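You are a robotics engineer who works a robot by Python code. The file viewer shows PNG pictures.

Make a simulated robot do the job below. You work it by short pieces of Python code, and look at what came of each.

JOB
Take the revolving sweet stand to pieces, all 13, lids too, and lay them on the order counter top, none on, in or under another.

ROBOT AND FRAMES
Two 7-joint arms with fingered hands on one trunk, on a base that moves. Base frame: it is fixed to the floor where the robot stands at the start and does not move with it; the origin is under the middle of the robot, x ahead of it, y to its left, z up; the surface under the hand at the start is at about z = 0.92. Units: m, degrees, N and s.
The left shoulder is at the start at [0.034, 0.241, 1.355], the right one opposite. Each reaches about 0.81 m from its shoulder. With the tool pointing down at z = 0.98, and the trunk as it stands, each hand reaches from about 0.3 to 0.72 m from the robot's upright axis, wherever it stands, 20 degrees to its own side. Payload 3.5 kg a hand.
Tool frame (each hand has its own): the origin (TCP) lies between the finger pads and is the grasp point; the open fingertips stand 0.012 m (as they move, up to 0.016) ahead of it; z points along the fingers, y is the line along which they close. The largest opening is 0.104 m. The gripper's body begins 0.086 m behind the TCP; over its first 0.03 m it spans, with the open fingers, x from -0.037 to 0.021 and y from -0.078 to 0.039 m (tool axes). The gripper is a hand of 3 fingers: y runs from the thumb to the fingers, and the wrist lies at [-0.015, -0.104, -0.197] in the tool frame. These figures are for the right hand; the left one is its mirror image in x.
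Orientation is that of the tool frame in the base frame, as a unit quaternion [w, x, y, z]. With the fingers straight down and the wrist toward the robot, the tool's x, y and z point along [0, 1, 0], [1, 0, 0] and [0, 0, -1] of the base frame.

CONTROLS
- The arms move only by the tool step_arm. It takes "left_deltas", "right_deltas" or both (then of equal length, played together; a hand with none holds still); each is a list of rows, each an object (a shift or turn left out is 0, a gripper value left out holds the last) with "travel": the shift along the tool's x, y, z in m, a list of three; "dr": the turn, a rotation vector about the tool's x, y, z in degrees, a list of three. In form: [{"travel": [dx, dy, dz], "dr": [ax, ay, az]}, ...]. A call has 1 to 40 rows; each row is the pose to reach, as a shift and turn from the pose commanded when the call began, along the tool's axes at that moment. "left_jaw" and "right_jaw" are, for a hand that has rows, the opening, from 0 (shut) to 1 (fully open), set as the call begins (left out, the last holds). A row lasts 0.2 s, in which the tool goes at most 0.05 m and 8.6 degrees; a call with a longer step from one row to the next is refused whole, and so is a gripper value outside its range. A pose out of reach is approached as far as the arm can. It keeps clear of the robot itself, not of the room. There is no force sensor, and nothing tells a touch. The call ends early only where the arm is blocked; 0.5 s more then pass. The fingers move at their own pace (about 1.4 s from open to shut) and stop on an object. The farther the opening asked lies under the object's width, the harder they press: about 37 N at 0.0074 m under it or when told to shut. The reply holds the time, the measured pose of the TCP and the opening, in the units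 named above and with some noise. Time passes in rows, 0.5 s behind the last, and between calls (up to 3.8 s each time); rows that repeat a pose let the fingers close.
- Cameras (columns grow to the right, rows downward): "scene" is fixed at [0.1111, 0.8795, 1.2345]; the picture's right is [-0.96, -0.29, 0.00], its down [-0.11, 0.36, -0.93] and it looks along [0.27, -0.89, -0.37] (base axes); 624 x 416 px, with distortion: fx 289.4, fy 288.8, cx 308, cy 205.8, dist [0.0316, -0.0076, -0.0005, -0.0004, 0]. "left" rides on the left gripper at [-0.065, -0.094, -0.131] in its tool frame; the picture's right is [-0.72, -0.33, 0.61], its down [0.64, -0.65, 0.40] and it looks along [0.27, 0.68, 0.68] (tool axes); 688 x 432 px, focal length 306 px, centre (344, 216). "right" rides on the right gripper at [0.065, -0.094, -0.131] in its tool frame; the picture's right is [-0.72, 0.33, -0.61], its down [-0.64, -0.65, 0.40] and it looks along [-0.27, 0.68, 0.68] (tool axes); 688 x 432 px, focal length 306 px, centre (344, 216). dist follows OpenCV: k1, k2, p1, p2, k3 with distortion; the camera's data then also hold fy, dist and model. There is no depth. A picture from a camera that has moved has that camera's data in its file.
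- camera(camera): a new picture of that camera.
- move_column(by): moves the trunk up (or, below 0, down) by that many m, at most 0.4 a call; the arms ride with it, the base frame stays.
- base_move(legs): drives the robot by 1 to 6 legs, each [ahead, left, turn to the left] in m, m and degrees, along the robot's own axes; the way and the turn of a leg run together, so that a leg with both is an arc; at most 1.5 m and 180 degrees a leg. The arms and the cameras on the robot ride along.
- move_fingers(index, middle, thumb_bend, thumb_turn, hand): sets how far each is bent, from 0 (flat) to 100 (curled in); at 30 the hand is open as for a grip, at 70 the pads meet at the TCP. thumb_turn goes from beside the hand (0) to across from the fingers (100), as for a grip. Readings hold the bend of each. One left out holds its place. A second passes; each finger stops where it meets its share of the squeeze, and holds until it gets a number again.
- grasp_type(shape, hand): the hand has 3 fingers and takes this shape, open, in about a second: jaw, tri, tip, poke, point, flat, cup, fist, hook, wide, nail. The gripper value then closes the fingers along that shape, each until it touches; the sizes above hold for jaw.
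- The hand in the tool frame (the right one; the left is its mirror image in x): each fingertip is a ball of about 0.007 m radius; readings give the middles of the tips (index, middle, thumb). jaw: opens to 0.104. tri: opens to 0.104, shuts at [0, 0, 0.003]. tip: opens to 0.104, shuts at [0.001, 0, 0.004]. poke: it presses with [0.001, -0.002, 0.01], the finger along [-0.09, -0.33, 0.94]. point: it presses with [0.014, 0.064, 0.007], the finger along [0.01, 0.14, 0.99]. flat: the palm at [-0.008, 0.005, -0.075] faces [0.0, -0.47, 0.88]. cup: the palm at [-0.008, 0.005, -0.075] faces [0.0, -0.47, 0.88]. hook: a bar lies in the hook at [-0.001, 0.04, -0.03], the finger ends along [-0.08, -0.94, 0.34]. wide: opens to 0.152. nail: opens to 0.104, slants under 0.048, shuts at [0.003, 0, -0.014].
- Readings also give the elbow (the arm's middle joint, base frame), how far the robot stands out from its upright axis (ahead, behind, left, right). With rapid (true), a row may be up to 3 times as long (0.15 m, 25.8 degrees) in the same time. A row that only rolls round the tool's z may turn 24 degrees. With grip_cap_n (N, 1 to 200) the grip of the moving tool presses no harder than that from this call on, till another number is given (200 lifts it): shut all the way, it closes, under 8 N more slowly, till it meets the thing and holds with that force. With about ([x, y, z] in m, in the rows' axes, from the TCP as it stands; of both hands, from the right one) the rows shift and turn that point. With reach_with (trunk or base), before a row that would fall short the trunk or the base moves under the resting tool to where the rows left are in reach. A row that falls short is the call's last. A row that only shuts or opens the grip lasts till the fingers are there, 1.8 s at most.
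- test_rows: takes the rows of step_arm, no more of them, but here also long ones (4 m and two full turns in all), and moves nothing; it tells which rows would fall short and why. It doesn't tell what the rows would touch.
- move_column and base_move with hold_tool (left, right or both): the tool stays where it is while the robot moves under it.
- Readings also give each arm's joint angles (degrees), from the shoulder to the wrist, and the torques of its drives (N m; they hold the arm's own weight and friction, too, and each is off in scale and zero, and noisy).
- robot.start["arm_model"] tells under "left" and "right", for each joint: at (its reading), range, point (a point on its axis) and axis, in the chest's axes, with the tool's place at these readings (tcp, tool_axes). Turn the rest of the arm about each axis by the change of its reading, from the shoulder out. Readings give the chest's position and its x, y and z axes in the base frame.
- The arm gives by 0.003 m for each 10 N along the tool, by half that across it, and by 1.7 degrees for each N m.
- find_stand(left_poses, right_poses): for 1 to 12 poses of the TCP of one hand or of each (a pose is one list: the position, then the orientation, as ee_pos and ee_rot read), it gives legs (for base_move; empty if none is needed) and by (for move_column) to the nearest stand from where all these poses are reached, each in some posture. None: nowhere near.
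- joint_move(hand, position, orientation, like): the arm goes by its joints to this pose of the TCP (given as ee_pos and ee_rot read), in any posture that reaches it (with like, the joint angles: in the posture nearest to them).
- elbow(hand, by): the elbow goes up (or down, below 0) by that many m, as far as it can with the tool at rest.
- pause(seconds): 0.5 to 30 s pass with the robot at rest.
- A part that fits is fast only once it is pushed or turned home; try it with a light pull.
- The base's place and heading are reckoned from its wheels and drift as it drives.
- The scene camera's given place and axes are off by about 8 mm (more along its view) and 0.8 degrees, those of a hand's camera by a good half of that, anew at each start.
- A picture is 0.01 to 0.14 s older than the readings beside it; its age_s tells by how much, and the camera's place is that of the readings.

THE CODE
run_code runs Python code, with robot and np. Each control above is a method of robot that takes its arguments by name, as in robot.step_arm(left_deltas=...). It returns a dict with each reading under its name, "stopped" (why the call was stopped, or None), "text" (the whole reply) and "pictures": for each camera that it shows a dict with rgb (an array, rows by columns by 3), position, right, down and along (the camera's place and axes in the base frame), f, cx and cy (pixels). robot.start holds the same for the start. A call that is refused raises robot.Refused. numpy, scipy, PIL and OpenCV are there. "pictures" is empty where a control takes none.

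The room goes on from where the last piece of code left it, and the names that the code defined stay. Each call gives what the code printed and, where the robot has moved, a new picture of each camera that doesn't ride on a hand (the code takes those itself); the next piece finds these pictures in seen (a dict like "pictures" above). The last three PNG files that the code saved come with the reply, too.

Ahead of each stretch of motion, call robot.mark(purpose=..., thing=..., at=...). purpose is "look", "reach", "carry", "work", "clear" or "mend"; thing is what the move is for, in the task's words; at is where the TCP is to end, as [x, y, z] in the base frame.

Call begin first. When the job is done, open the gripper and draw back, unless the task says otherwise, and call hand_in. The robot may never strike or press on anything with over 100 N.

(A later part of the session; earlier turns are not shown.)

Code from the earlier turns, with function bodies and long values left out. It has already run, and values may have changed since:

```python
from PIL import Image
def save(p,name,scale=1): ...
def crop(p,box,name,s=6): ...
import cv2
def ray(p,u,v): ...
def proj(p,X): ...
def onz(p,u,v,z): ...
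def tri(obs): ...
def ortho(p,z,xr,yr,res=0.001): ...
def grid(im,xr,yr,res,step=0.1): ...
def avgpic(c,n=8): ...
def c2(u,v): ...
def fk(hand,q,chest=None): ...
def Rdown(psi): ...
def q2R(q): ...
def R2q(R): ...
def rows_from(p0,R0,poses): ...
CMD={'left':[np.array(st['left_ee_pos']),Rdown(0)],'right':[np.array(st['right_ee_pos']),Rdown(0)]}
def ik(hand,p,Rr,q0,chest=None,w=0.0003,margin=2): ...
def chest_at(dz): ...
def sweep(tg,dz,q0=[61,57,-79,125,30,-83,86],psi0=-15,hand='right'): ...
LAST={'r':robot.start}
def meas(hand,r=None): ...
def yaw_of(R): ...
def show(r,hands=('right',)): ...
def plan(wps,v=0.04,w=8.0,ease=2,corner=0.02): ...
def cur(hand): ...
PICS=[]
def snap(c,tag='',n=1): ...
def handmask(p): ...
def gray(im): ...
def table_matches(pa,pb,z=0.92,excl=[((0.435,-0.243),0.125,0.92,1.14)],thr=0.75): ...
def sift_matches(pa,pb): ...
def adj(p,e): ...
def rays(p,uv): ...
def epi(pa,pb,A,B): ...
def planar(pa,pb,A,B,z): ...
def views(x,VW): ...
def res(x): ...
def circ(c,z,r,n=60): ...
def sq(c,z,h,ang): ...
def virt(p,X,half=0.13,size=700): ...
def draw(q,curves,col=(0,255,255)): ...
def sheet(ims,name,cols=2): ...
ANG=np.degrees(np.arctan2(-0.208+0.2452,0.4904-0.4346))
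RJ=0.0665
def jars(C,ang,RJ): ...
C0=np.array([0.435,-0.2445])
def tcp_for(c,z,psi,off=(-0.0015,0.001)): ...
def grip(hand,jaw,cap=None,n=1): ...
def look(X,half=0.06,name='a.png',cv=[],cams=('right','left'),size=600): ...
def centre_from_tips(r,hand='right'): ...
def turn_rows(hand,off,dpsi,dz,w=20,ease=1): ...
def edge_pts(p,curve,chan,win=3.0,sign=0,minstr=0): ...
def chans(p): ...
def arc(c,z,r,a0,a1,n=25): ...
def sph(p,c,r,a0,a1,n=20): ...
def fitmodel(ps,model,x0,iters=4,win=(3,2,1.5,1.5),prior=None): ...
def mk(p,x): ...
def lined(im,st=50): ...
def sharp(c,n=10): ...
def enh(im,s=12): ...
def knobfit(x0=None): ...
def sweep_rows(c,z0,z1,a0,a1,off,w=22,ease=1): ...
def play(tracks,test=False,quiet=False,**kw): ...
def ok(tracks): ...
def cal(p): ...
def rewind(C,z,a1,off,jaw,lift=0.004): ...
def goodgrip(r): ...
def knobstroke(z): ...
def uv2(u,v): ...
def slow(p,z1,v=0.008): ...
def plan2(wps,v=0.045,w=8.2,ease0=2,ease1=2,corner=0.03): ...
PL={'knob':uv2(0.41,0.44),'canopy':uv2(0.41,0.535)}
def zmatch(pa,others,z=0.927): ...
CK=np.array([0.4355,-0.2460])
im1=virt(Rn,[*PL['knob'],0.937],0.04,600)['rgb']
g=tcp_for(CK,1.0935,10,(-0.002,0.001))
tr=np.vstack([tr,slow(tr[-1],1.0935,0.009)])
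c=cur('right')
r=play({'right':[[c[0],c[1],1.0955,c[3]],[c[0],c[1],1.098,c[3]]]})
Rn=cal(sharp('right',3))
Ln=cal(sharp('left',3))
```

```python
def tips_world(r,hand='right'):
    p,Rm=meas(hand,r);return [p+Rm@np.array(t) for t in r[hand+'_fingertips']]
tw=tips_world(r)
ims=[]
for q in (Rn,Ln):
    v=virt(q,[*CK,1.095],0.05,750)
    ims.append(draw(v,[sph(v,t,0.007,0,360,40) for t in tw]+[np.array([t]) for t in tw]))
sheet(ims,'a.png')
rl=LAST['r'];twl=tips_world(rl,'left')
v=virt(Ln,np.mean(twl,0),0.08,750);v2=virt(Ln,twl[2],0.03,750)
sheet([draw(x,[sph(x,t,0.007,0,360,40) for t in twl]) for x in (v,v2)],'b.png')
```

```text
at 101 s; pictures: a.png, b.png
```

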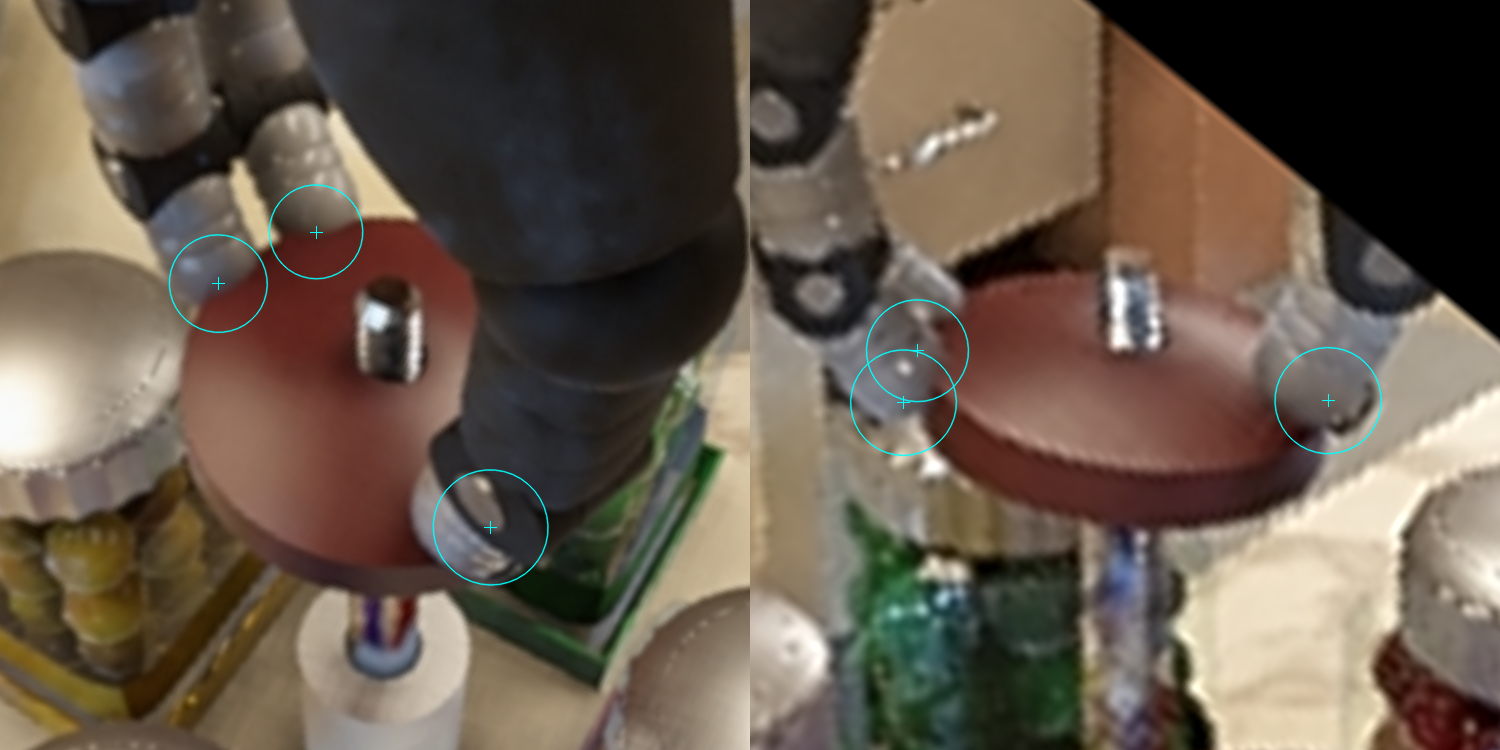

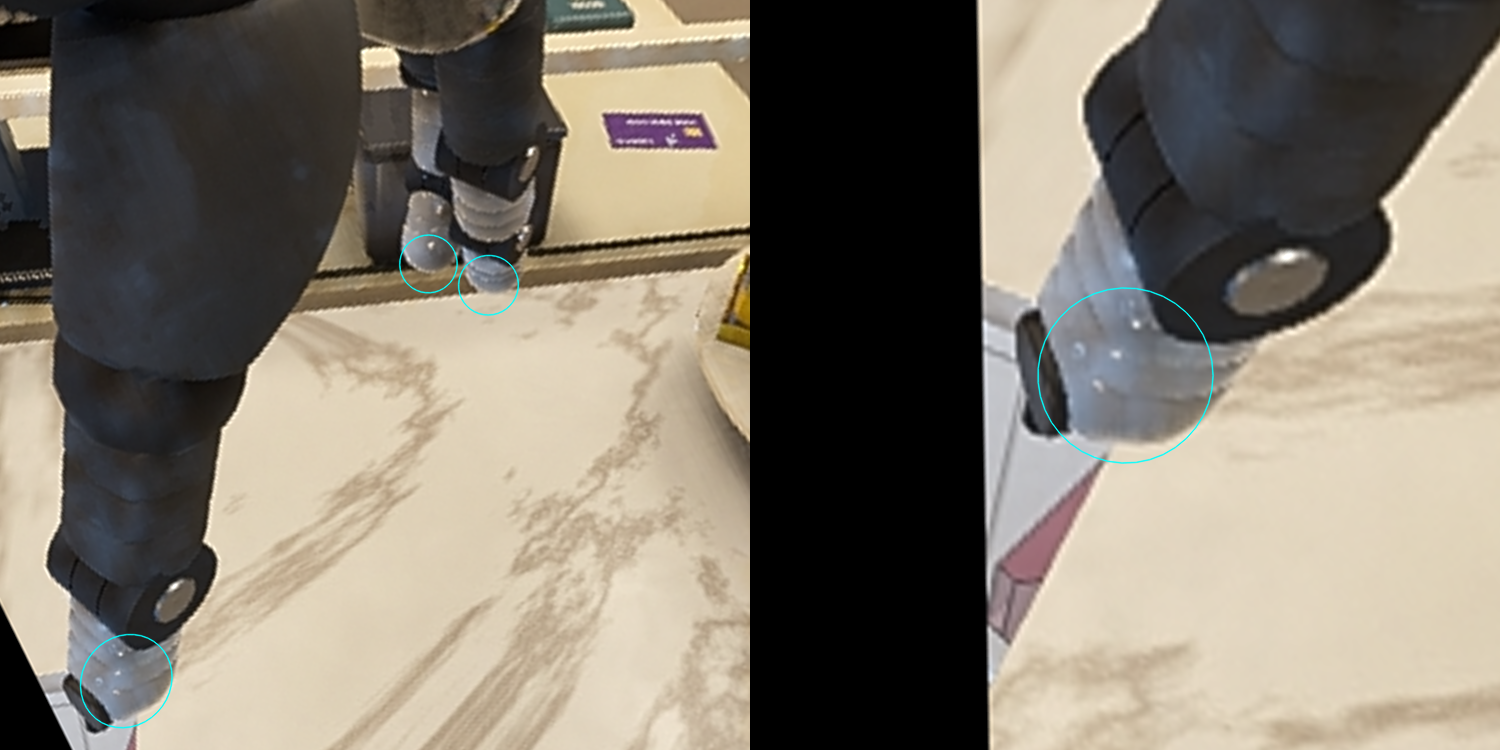

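```python
cal1=cal
def cal(p):
    q=cal1(p);q['position']=q['position']-[0,0,0.0035];return q
ZT=0.9215
c=cur('right');g=tcp_for(CK,1.0885,10,(-0.002,0.0))
robot.mark(purpose='mend',thing='canopy of the sweet stand',at=[float(x) for x in g[:3]])
r=play({'right':[c,[c[0],c[1],1.096,c[3]],[g[0],g[1],1.092,c[3]],g]},right_jaw=0.68)
r=grip('right',0.0,14,n=2);print(centre_from_tips(r))
def two(X,half,cv=[],name='a.png',size=600,tips=True):
    Rn=cal(sharp('right',3));Ln=cal(sharp('left',3));ims=[]
    for q in (Rn,Ln):
        v=virt(q,X,half,size);ims.append(draw(v,cv+([sph(v,t,0.007,0,360,40) for t in tips_world(LAST['r'])] if tips else [])))
    sheet(ims,name);return Rn,Ln
Rn,Ln=two([*CK,1.09],0.05,[circ(CK,1.0905,0.0275)])
```

```text
right t 103.6 p [ 0.4346 -0.2446  1.0879] err mm [-0.6 -0.6 -0.6] rot err [ 0.  0. -0.] yaw 10.0 w 0.0694 
   q [83.7, 65.7, -97.8, 126.0, 44.9, -59.4, 63.7] tq [7.38, -0.67, 5.71, 0.85, -0.59, 0.49, 0.21]
right t 105.3 p [ 0.4346 -0.2445  1.0879] err mm [-0.6 -0.5 -0.6] rot err [ 0.  0. -0.] yaw 10.0 w 0.0478 
   q [83.7, 65.7, -97.8, 126.0, 44.9, -59.4, 63.8] tq [7.45, 0.04, 5.92, 1.15, -0.68, 0.57, 0.17]
   tips [[0.0062, 0.0282, 0.0047], [-0.011, 0.03, 0.0041], [-0.0003, -0.0328, 0.003]] [53.0, 52.0, 50.0, 100.0]
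(array([-0.0056, -0.0014]), np.float64(0.03185256827594348))
at 105 s; pictures: scene, a.png
```

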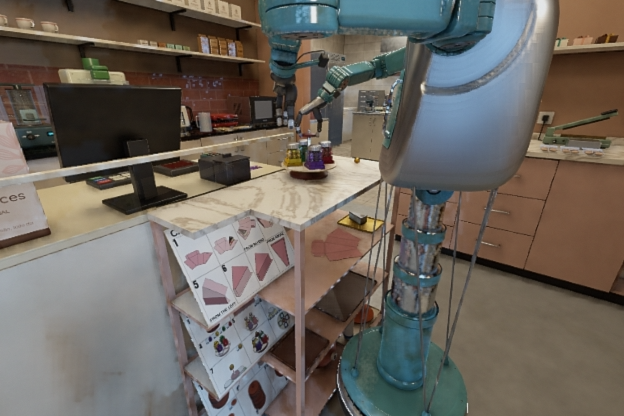

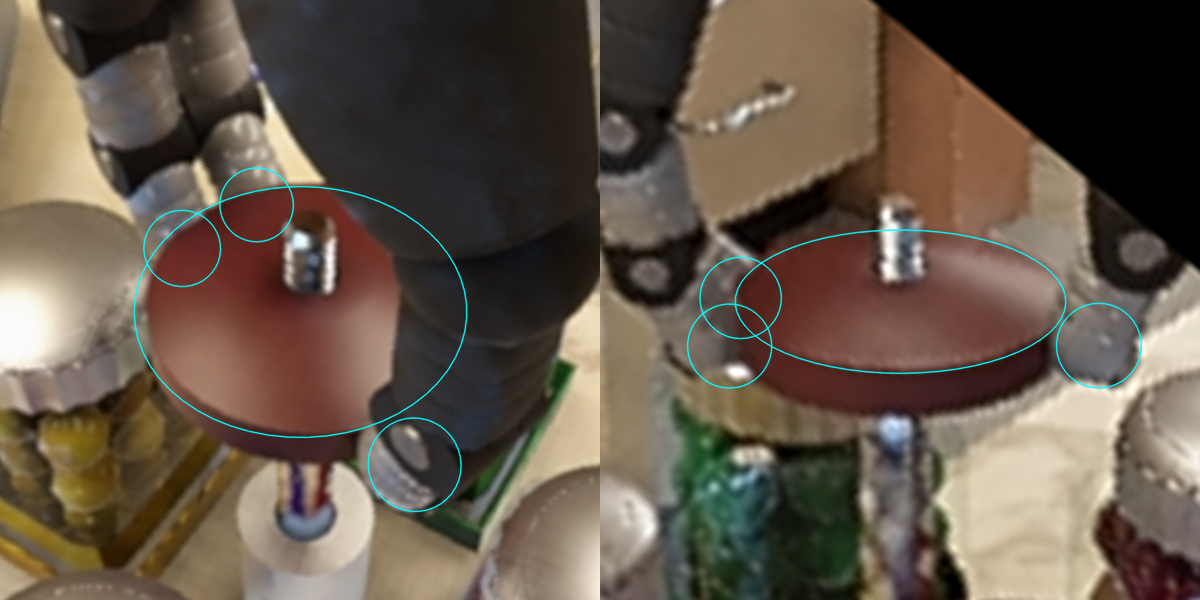

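```python
c=cur('right')
robot.mark(purpose='carry',thing='canopy of the sweet stand',at=[c[0],c[1],1.12])
r=play({'right':[[c[0],c[1],z,c[3]] for z in (1.0905,1.094)]});print(r['right_fingertips'])
if r['right_width']>0.045 and r['right_ee_pos'][2]>1.0915:
    r=play({'right':[[c[0],c[1],z,c[3]] for z in (1.099,1.105,1.112,1.120)]});print(r['right_fingertips'])
Rn,Ln=two([*CK,1.105],0.05,[])
```

```text
right t 106.2 p [ 0.4359 -0.2443  1.0934] err mm [ 0.7 -0.3 -0.6] rot err [ 0.  0. -0.] yaw 10.0 w 0.0469 
   q [84.3, 65.9, -97.3, 126.3, 45.8, -59.9, 63.4] tq [8.23, 0.05, 6.07, 1.16, -0.53, 0.43, 0.16]
[[0.0062, 0.0282, 0.0047], [-0.011, 0.03, 0.0041], [-0.0003, -0.0328, 0.003]]
right t 107.5 p [ 0.4362 -0.2454  1.1201] err mm [ 1.  -1.4  0.1] rot err [ 0.  0. -0.] yaw 10.0 w 0.0469 
   q [91.6, 66.6, -99.1, 127.8, 51.6, -61.8, 62.0] tq [7.34, -1.18, 5.95, 0.53, -0.66, 0.59, 0.13]
[[0.0062, 0.0282, 0.0047], [-0.011, 0.03, 0.0041], [0.0014, -0.0344, 0.003]]
at 107 s; pictures: scene, a.png
```

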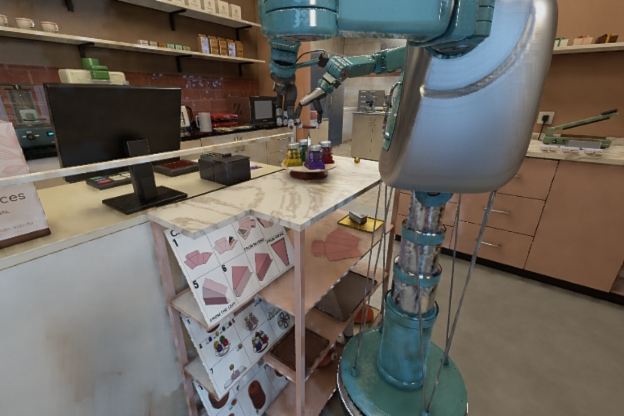

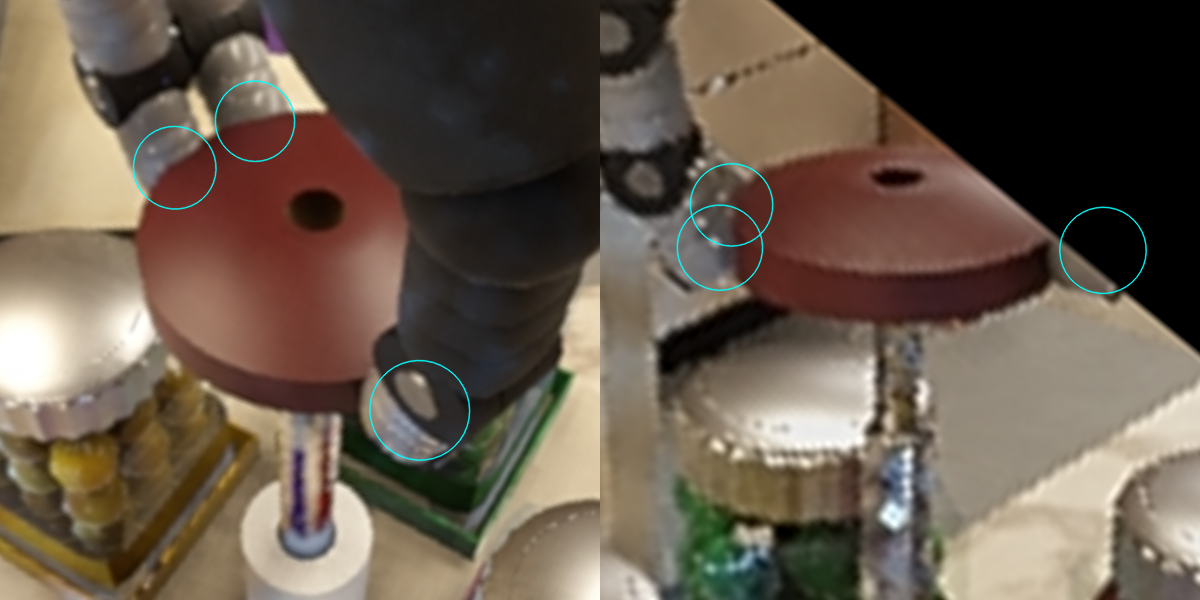

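```python
Ls=[p for p in PICS if p['cam']=='left']
pl=cal(Ls[-2])
p0=np.array([0.4346,-0.2445,1.0879]);Rm=Rdown(10)
def planeview(p,p0,ex,ez,yr,zr,res=0.00025):
    ys=np.arange(yr[1],yr[0],-res);zs=np.arange(zr[0],zr[1],res);Y,Z=np.meshgrid(ys,zs)
    pts=p0+Y.ravel()[:,None]*ex+Z.ravel()[:,None]*ez
    uv=proj(p,pts).astype(np.float32)
    im=cv2.remap(p['rgb'],uv[:,0].reshape(Y.shape),uv[:,1].reshape(Y.shape),cv2.INTER_CUBIC)
    for y in np.arange(np.ceil(yr[0]*100)/100,yr[1],0.01):
        c=int((yr[1]-y)/res);cv2.line(im,(c,0),(c,im.shape[0]),(0,255,255),1);cv2.putText(im,'%d'%round(y*1000),(c+1,12),0,0.4,(255,255,0),1)
    for z in np.arange(np.ceil(zr[0]*100)/100,zr[1],0.01):
        c=int((z-zr[0])/res);cv2.line(im,(0,c),(im.shape[1],c),(0,255,255),1);cv2.putText(im,'%d'%round(z*1000),(1,c-1),0,0.4,(255,255,0),1)
    return im
a=planeview(pl,p0+Rm[:,0]*0.006,Rm[:,1],Rm[:,2],(-0.09,0.09),(-0.12,0.02))
Sx=avgpic('scene',6);p1,R1_=meas('right')
# scene camera: shift so that the stud/post agrees
b=planeview(Sx,p1,R1_[:,1],R1_[:,2],(-0.09,0.09),(-0.12,0.02))
sheet([a,b],'a.png')
Image.fromarray(planeview(Sx,p1,R1_[:,1],R1_[:,2],(-0.2,0.12),(-0.26,0.04),0.0004)).save('b.png')
```

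```text
at 107 s; pictures: a.png, b.png
```

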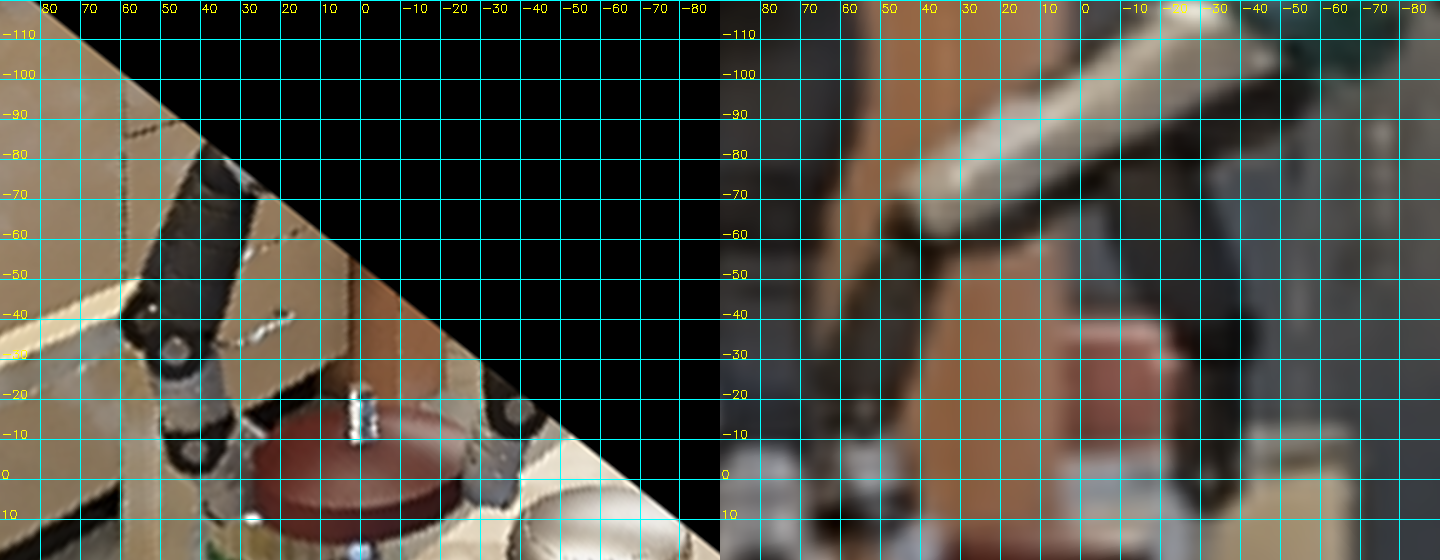

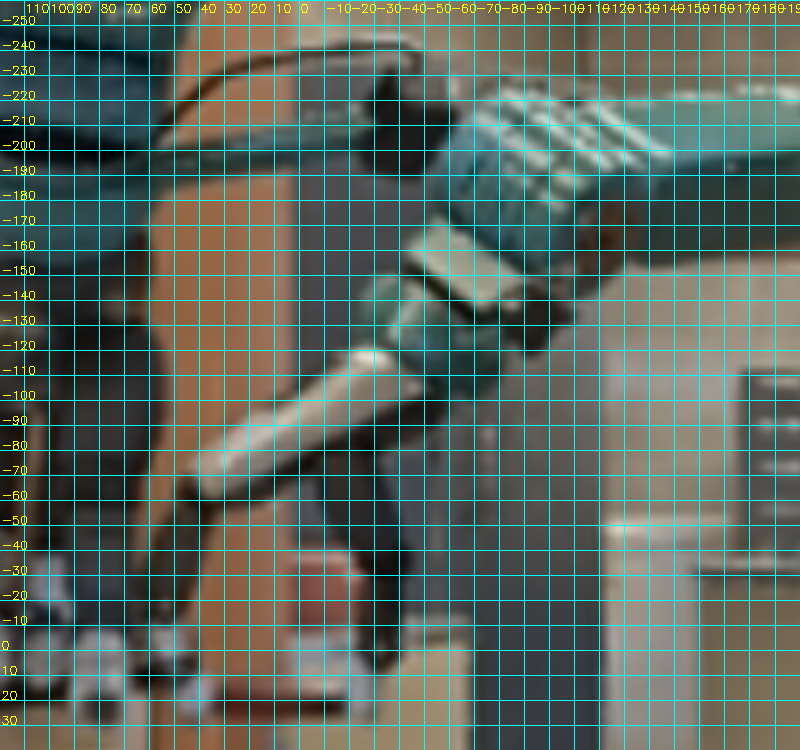

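```python
c=cur('right');d=tcp_for(PL['canopy'],0.95,-10,(-0.004,-0.001))
tr=plan2([c,[c[0]-0.01,c[1]-0.05,1.135,8],[c[0]-0.035,c[1]-0.17,1.125,2],[d[0]+0.005,d[1]+0.02,1.02,-7],[d[0],d[1],0.98,-10],d],ease1=1)
tr=np.vstack([tr,slow(d,0.9325,0.007)])
robot.mark(purpose='carry',thing='canopy of the sweet stand',at=[float(x) for x in tr[-1][:3]])
if ok({'right':tr}):
    r=play({'right':tr});print(r['right_fingertips'])
    Rn=cal(sharp('right',3));sheet([virt(Rn,[*PL['canopy'],0.93],0.05,600)['rgb']],'a.png',1)
    Ln=cal(sharp('left',4));Image.fromarray(virt(Ln,[*CK,1.03],0.125,1000)['rgb']).save('b.png')
```

```text
14 rows: every row is in reach
right t 110.7 p [ 0.3637 -0.5655  0.9311] err mm [-0.5 -1.  -1.4] rot err [0.  0.2 0.2] yaw -9.8 w 0.047 
   q [67.7, 86.7, -112.6, 88.3, 43.0, -9.7, 55.8] tq [3.98, 2.65, 4.92, -0.22, -0.15, 0.58, 0.21]
[[0.0062, 0.0282, 0.0047], [-0.011, 0.03, 0.0041], [0.0014, -0.0344, 0.003]]
at 111 s; pictures: scene, a.png, b.png
```

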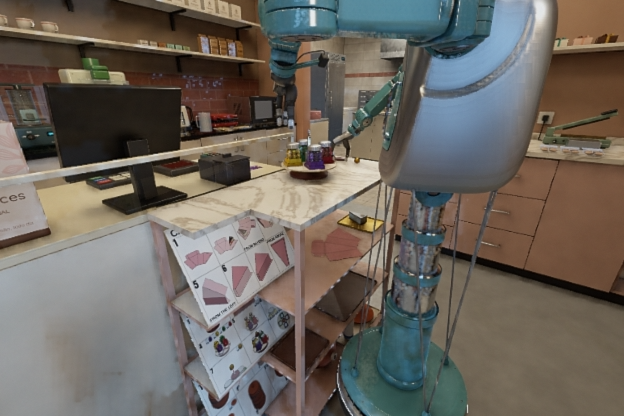

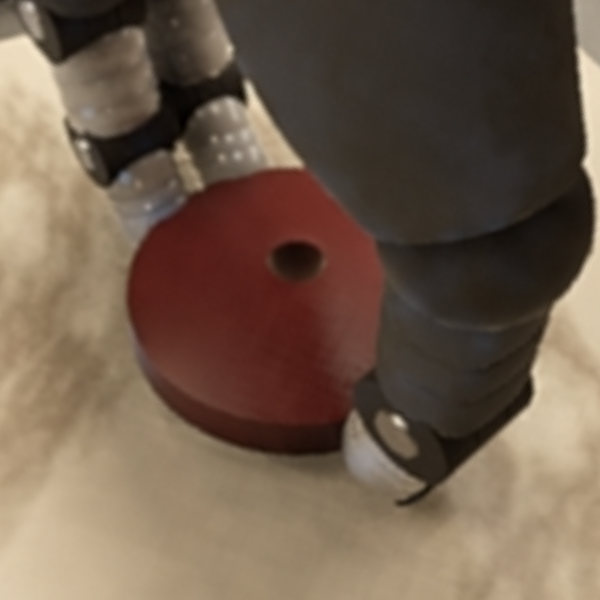

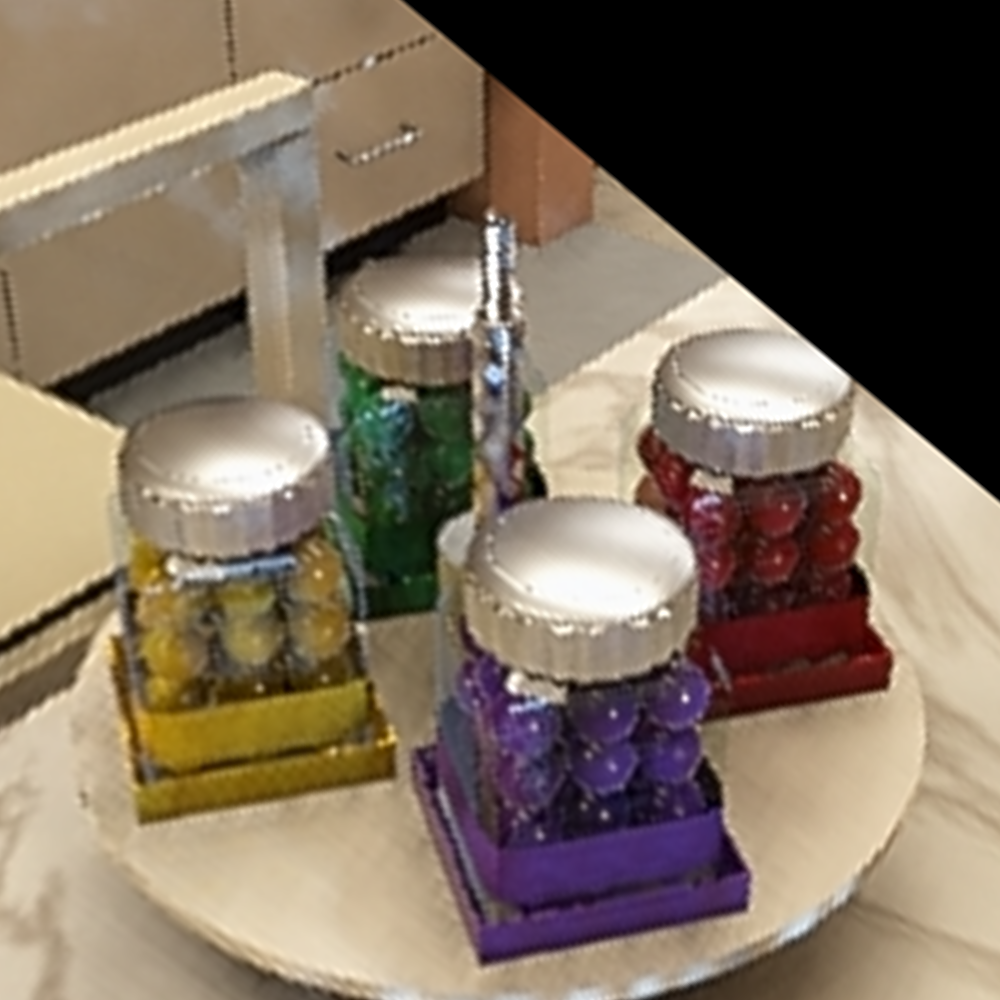

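```python
Rs=[p for p in PICS if p['cam']=='right'];Ls=[p for p in PICS if p['cam']=='left']
J=jars(CK,ANG,RJ)
def lidm(p,x):
    c=x[:2];d=p['position'][:2]-c;a=np.degrees(np.arctan2(d[1],d[0]))
    return [arc(c,x[2],x[4],a+100,a+260,30),arc(c,x[3],x[4]+0.0003,a-70,a+70,30)]
LID={}
vs={'yel':[1,2,29,7,24],'pur':[1,2,29,5,7],'red':[0,1,7,29,5],'grn':[0,2,29,7,3]}
ims=[]
for n in J:
    ps=[cal(Rs[i]) for i in vs[n]]+[Ln]
    x,e=fitmodel(ps,lidm,[*J[n],1.0545,1.0415,0.0245],5,(3,2,2,1.5),prior='mask');LID[n]=x
    dd=x[:2]-CK;print(n,x,e,'r %.4f ang %.1f'%(np.linalg.norm(dd),np.degrees(np.arctan2(dd[1],dd[0]))))
    ims+=[draw(virt(p,[*x[:2],1.048],0.04,250),lidm(p,x)) for p in ps]
sheet(ims,'a.png',6)
```

```text
yel [ 0.4906 -0.2078  1.0566  1.0408  0.0242] 0.48198759222664805 r 0.0670 ang 34.7
pur [ 0.398  -0.1908  1.0568  1.0408  0.0241] 0.308006173745732 r 0.0668 ang 124.2
red [ 0.3807 -0.2838  1.0566  1.0411  0.0242] 0.41072461692167267 r 0.0665 ang -145.4
grn [ 0.4734 -0.3007  1.0549  1.0427  0.0249] 0.5066601322265397 r 0.0665 ang -55.3
at 111 s; pictures: a.png
```

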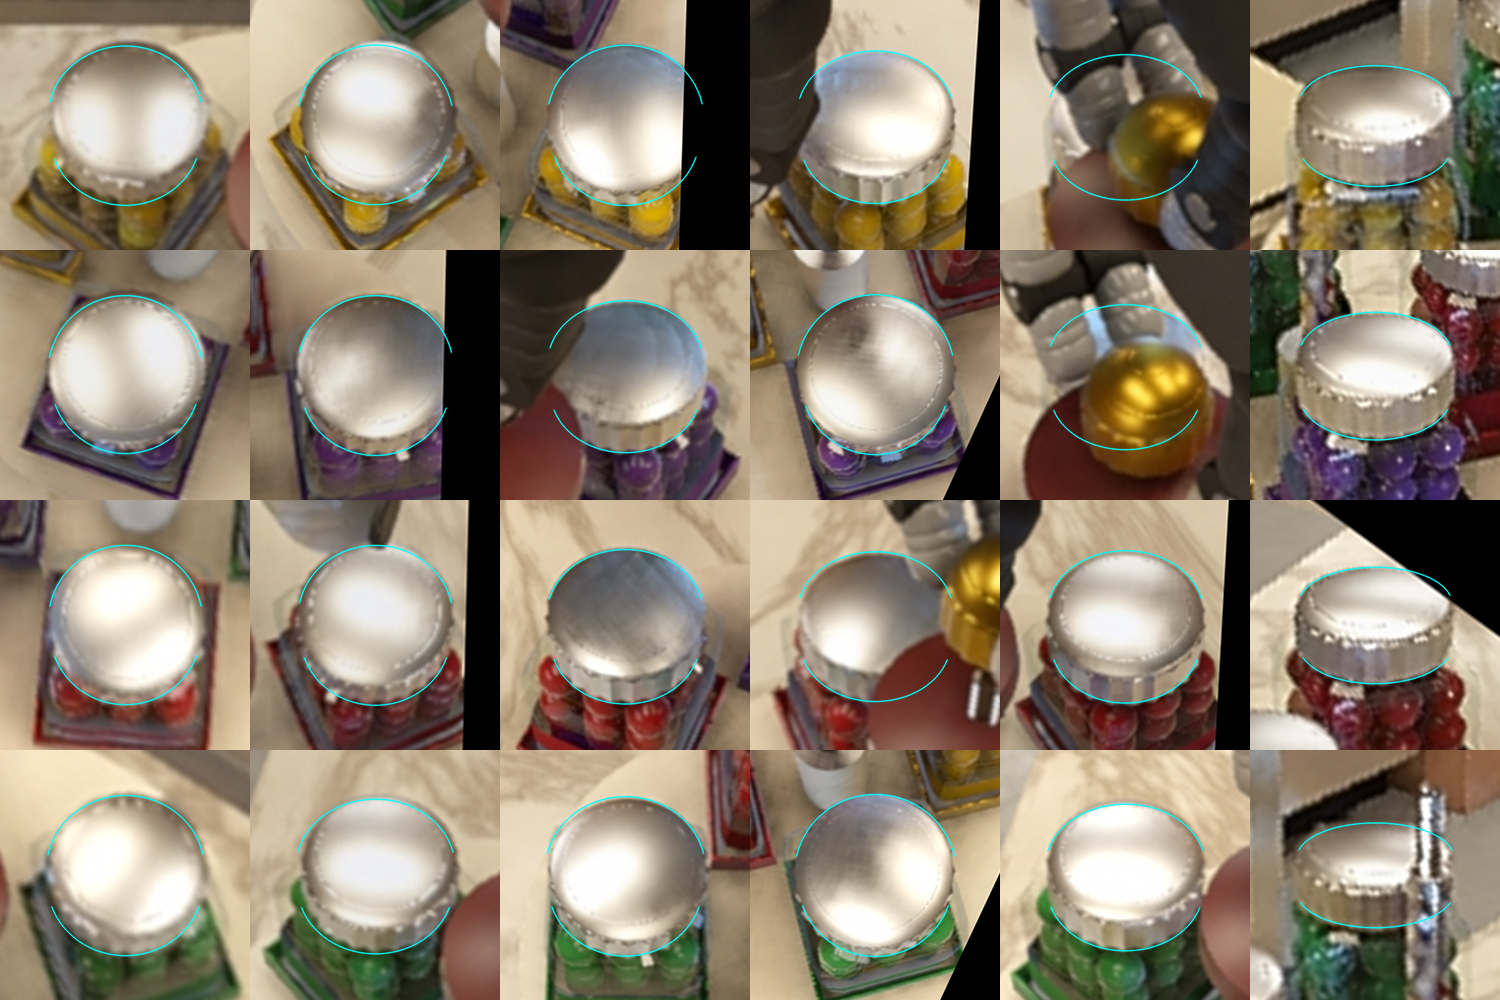

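```python
ANG=34.5;RJ=0.0667;J=jars(CK,ANG,RJ)
offL=(-0.0025,0.0);ZL=1.051
c=cur('right');g=tcp_for(J['yel'],ZL,-112,offL)
rel=[c,c,[c[0],c[1],0.940,c[3]]]
tr=plan2([rel[-1],[c[0],c[1],0.99,-14],[c[0]+0.03,c[1]+0.08,1.11,-40],[0.46,-0.32,1.165,-75],[g[0]+0.005,g[1],1.15,-100],[g[0],g[1],1.115,-110],[g[0],g[1],1.09,-112]],ease0=1,ease1=1)
tr=np.vstack([rel,tr]);print(np.round(tr,3))
ok({'right':tr})
ok({'right':np.vstack([tr,[g],sweep_rows(J['yel'],ZL,ZL,-112,185,offL,w=22)])})
```

```text
[[   0.364   -0.564    0.932  -10.   ]
 [   0.364   -0.564    0.932  -10.   ]
 [   0.364   -0.564    0.94   -10.   ]
 [   0.364   -0.564    0.961  -11.707]
 [   0.368   -0.555    1.002  -16.923]
 [   0.376   -0.533    1.038  -24.33 ]
 [   0.385   -0.51     1.072  -31.858]
 [   0.394   -0.484    1.104  -39.517]
 [   0.408   -0.45     1.121  -47.289]
 [   0.423   -0.414    1.134  -55.061]
 [   0.437   -0.377    1.146  -62.833]
 [   0.452   -0.341    1.158  -70.605]
 [   0.465   -0.305    1.163  -78.377]
 [   0.477   -0.271    1.158  -86.149]
 [   0.489   -0.236    1.154  -93.921]
 [   0.496   -0.212    1.142 -101.693]
 [   0.493   -0.209    1.111 -109.41 ]
 [   0.493   -0.209    1.09  -112.   ]]
18 rows: every row is in reach
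34 rows: every row is in reach
at 111 s; pictures: scene
```

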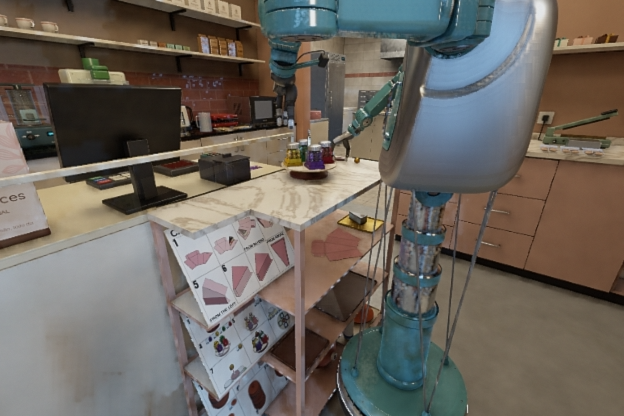

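```python
robot.mark(purpose='clear',thing='canopy of the sweet stand',at=[float(x) for x in tr[4][:3]])
r=play({'right':tr[:4]},right_jaw=0.64)
Rn=cal(sharp('right',3));im1=virt(Rn,[*PL['canopy'],0.93],0.05,600)['rgb']
robot.mark(purpose='reach',thing='lid of the yellow jar',at=[float(x) for x in g[:3]])
r=play({'right':tr[4:]});print(r['right_fingertips'])
def lidfit(c0,z=1.0565,fixz=True):
    Rn=cal(sharp('right',3));Ln=cal(sharp('left',3))
    m=lambda p,x: lidm(p,[x[0],x[1],z,z-0.0157,0.0242])
    x,e=fitmodel([Rn],m,c0,4,(3,2,1.5,1.5),prior='mask');x2,e2=fitmodel([Ln],m,c0,4,(2,1.5,1.5,1.5),prior='mask')
    print('lid by right cam',x,round(e,2),'left cam',x2,round(e2,2))
    ims=[]
    for q in (Rn,Ln):
        v=virt(q,[*c0,z],0.075,600);ims.append(draw(v,m(q,x)+[sph(v,t,0.007,0,360,40) for t in tips_world(LAST['r'])]))
    return x,ims
x,ims=lidfit(J['yel']);sheet([im1]+ims,'a.png',3)
```

```text
right t 112.8 p [ 0.3641 -0.566   0.9606] err mm [-0.1 -1.5 -0.7] rot err [-0.1  0.2  0.1] yaw -11.6 w 0.0647 
   q [71.3, 90.7, -110.8, 93.0, 52.0, -15.3, 46.5] tq [4.31, 2.77, 5.22, 0.08, 0.05, 0.53, 0.14]
right t 116.1 p [ 0.4925 -0.2108  1.09  ] err mm [-0.3 -1.6  0. ] rot err [-0.2 -0.1  0.1] yaw -111.9 w 0.0648 
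   q [98.3, 14.2, -118.3, 69.5, 95.2, -103.1, 163.6] tq [13.2, -0.61, 4.48, -0.9, -0.41, -0.51, 0.12]
[[0.0057, 0.0395, 0.0043], [-0.011, 0.0401, 0.0046], [0.0001, -0.0424, 0.0032]]
lid by right cam [ 0.4896 -0.2091] 0.3 left cam [ 0.4909 -0.2071] 0.48
at 116 s; pictures: scene, a.png
```

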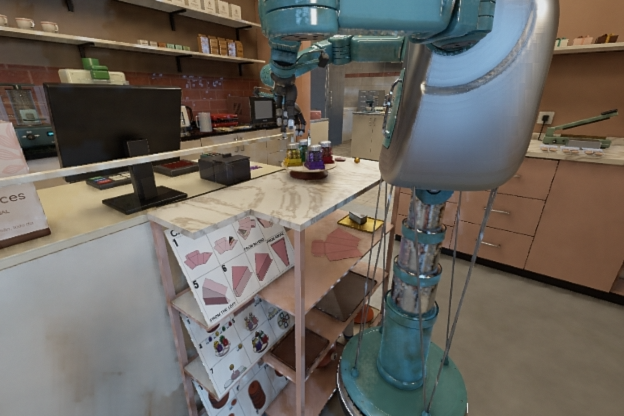

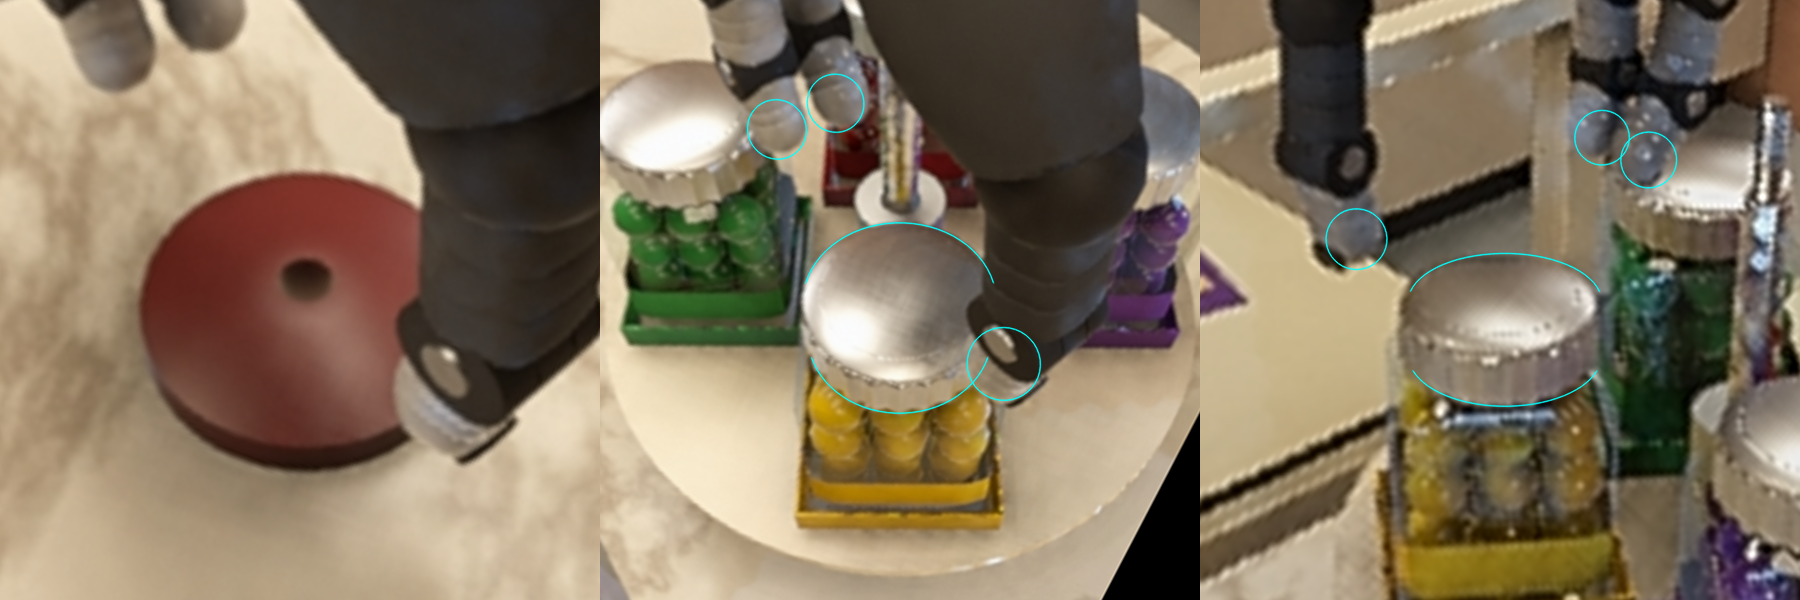

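```python
CMD['right'][0]=CMD['right'][0]+[0,-0.001,-0.0003]
CY=np.array([0.4902,-0.2083])
g=tcp_for(CY,ZL,-112,offL)
r=play({'right':plan2([cur('right'),g],v=0.02,ease0=1,ease1=1,corner=0)})
robot.mark(purpose='work',thing='lid of the yellow jar',at=[float(x) for x in tcp_for(CY,ZL,185,offL)[:3]])
r=grip('right',0.0,24,n=2);print(centre_from_tips(r))
x,ims0=lidfit(CY)
if goodgrip(r):
    r=play({'right':sweep_rows(CY,ZL,ZL-0.0003,-112,-82,offL,w=9)});print(r['right_fingertips'],centre_from_tips(r))
x,ims=lidfit(CY);sheet(ims0+ims,'a.png',2)
```

```text
right t 117.2 p [ 0.4929 -0.2072  1.0512] err mm [0.4 2.  0.2] rot err [-0.3 -0.2  0.2] yaw -111.8 w 0.0648 
   q [93.5, 12.7, -118.9, 66.3, 92.7, -100.1, 163.6] tq [12.64, -1.2, 4.22, -1.16, -0.39, -0.55, 0.16]
right t 119.3 p [ 0.4931 -0.2074  1.0512] err mm [0.6 1.8 0.2] rot err [-0.3 -0.2  0.2] yaw -111.8 w 0.0395 
   q [93.5, 12.7, -119.0, 66.3, 92.7, -100.2, 163.5] tq [13.17, -1.53, 4.38, -0.95, -0.01, -0.62, 0.16]
   tips [[0.006, 0.0283, 0.004], [-0.0102, 0.0279, 0.004], [0.0006, -0.027, 0.0037]] [54.0, 54.0, 55.0, 100.0]
(array([-0.0014,  0.0011]), np.float64(0.028185696130334812))
lid by right cam [ 0.4902 -0.2064] 0.55 left cam [ 0.4911 -0.2072] 0.19
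right t 120.9 p [ 0.4924 -0.2049  1.0514] err mm [-0.3  3.1  0.7] rot err [-0.   0.2 -0.2] yaw -82.2 w 0.0381 
   q [99.3, 17.4, -123.5, 85.1, 80.8, -91.3, 150.1] tq [11.98, 0.07, 3.35, -1.15, -0.97, -0.57, 0.02]
[[0.0066, 0.0262, 0.0044], [-0.0121, 0.0272, 0.0041], [0.0006, -0.027, 0.0037]] (array([-0.0042,  0.0005]), np.float64(0.027882338833698176))
lid by right cam [ 0.4887 -0.2065] 0.5 left cam [ 0.4886 -0.2058] 0.31
at 121 s; pictures: scene, a.png
```

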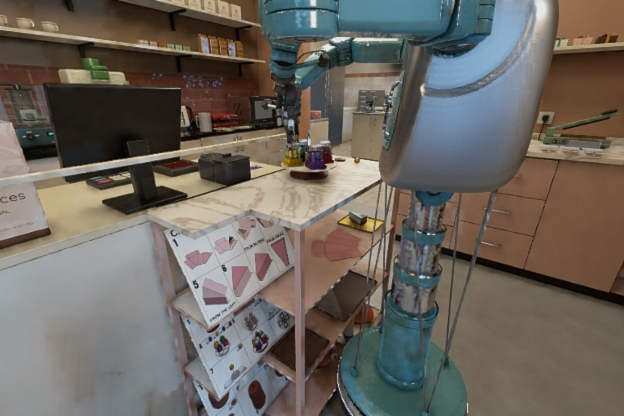

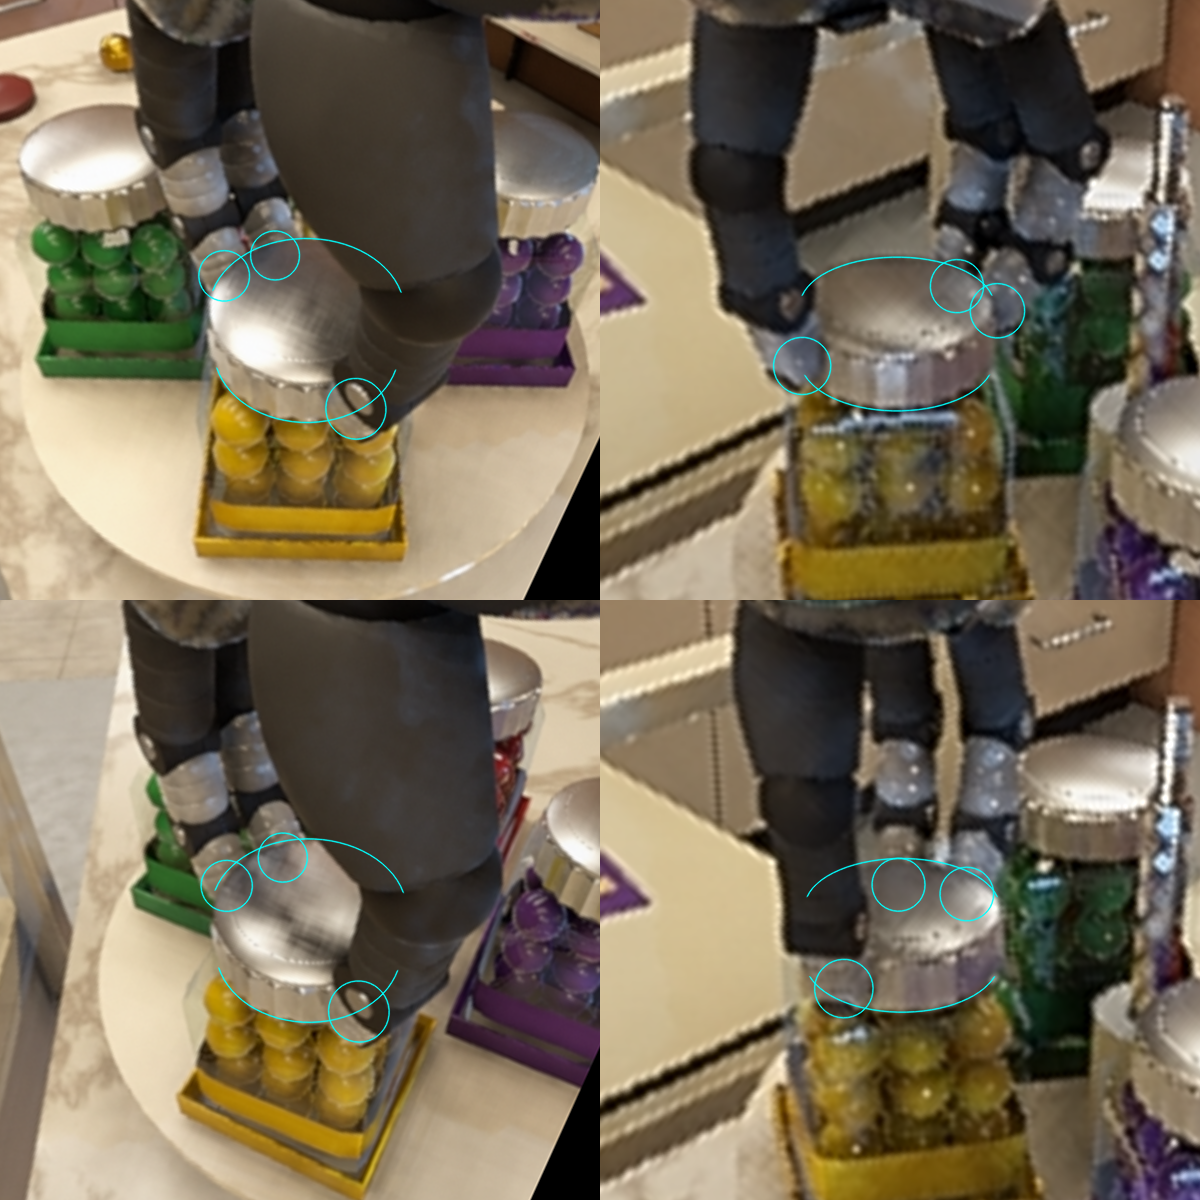

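```python
r=play({'right':sweep_rows(CY,ZL,ZL+0.0022,-82,183,offL,w=17)});print(r['right_fingertips'],centre_from_tips(r))
Lprev=[p for p in PICS if p['cam']=='left'][-1]
Rn=cal(sharp('right',3));Ln=cal(sharp('left',3))
sheet([virt(Rn,[*CY,1.03],0.07,600)['rgb'],lined(virt(cal(Lprev),[*CY,1.02],0.06,600)['rgb']),lined(virt(Ln,[*CY,1.02],0.06,600)['rgb'])],'a.png',3)
```

```text
right t 124.9 p [ 0.4896 -0.2101  1.0528] err mm [-0.7  0.7 -0.4] rot err [ 0.6  0.  -0.1] yaw -177.1 w 0.0378 
   q [83.9, 8.7, -105.0, 29.3, 112.0, -110.4, -162.1] tq [11.81, -1.65, 2.66, -0.63, 0.1, 0.63, -0.03]
[[0.0073, 0.0252, 0.0028], [-0.0104, 0.0267, 0.0029], [0.0006, -0.027, 0.0037]] (array([-0.0037,  0.0001]), np.float64(0.027433015058711905))
at 125 s; pictures: scene, a.png
```

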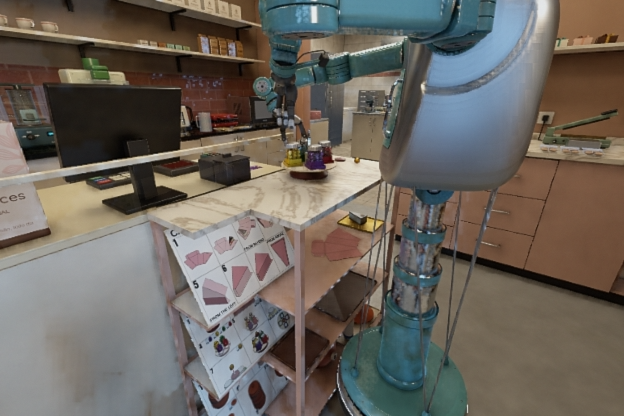

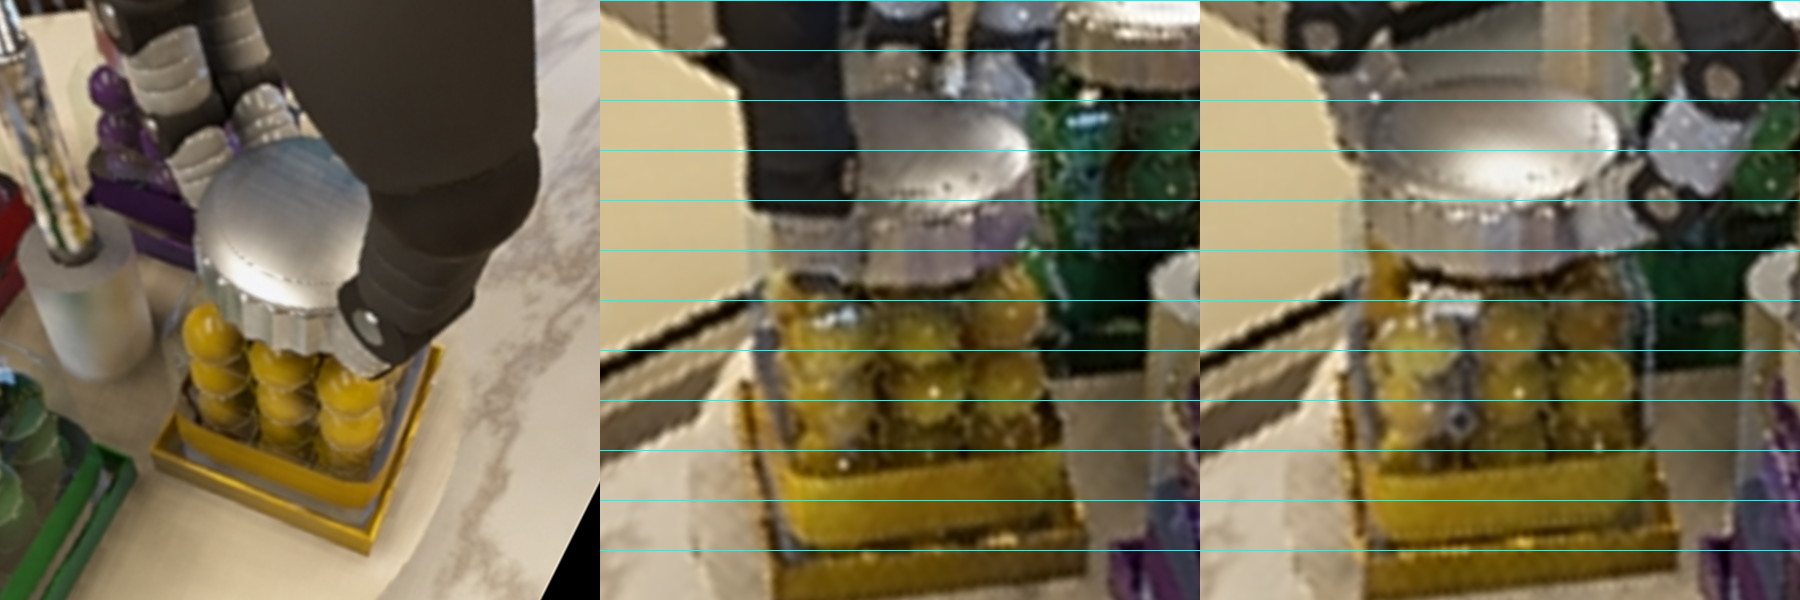

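```python
c=cur('right')
robot.mark(purpose='work',thing='lid of the yellow jar',at=[c[0],c[1],c[2]+0.005])
r=play({'right':[[c[0],c[1],c[2]+d,c[3]] for d in (0.002,0.005)]});print(r['right_fingertips'])
Lp=Ln
Rn=cal(sharp('right',3));Ln=cal(sharp('left',3))
sheet([virt(Rn,[*CY,1.03],0.07,600)['rgb'],lined(virt(Lp,[*CY,1.02],0.06,600)['rgb']),lined(virt(Ln,[*CY,1.02],0.06,600)['rgb'])],'a.png',3)
```

```text
right t 125.7 p [ 0.4896 -0.2096  1.0571] err mm [-0.7  1.2 -1.1] rot err [ 0.   0.  -0.2] yaw -177.2 w 0.0378 
   q [84.3, 9.0, -104.8, 30.3, 111.7, -110.7, -161.2] tq [15.24, -0.8, 3.35, -0.45, 0.23, -0.66, 0.18]
[[0.0073, 0.0252, 0.0028], [-0.0105, 0.0284, 0.0041], [0.0006, -0.027, 0.0037]]
at 126 s; pictures: scene, a.png
```

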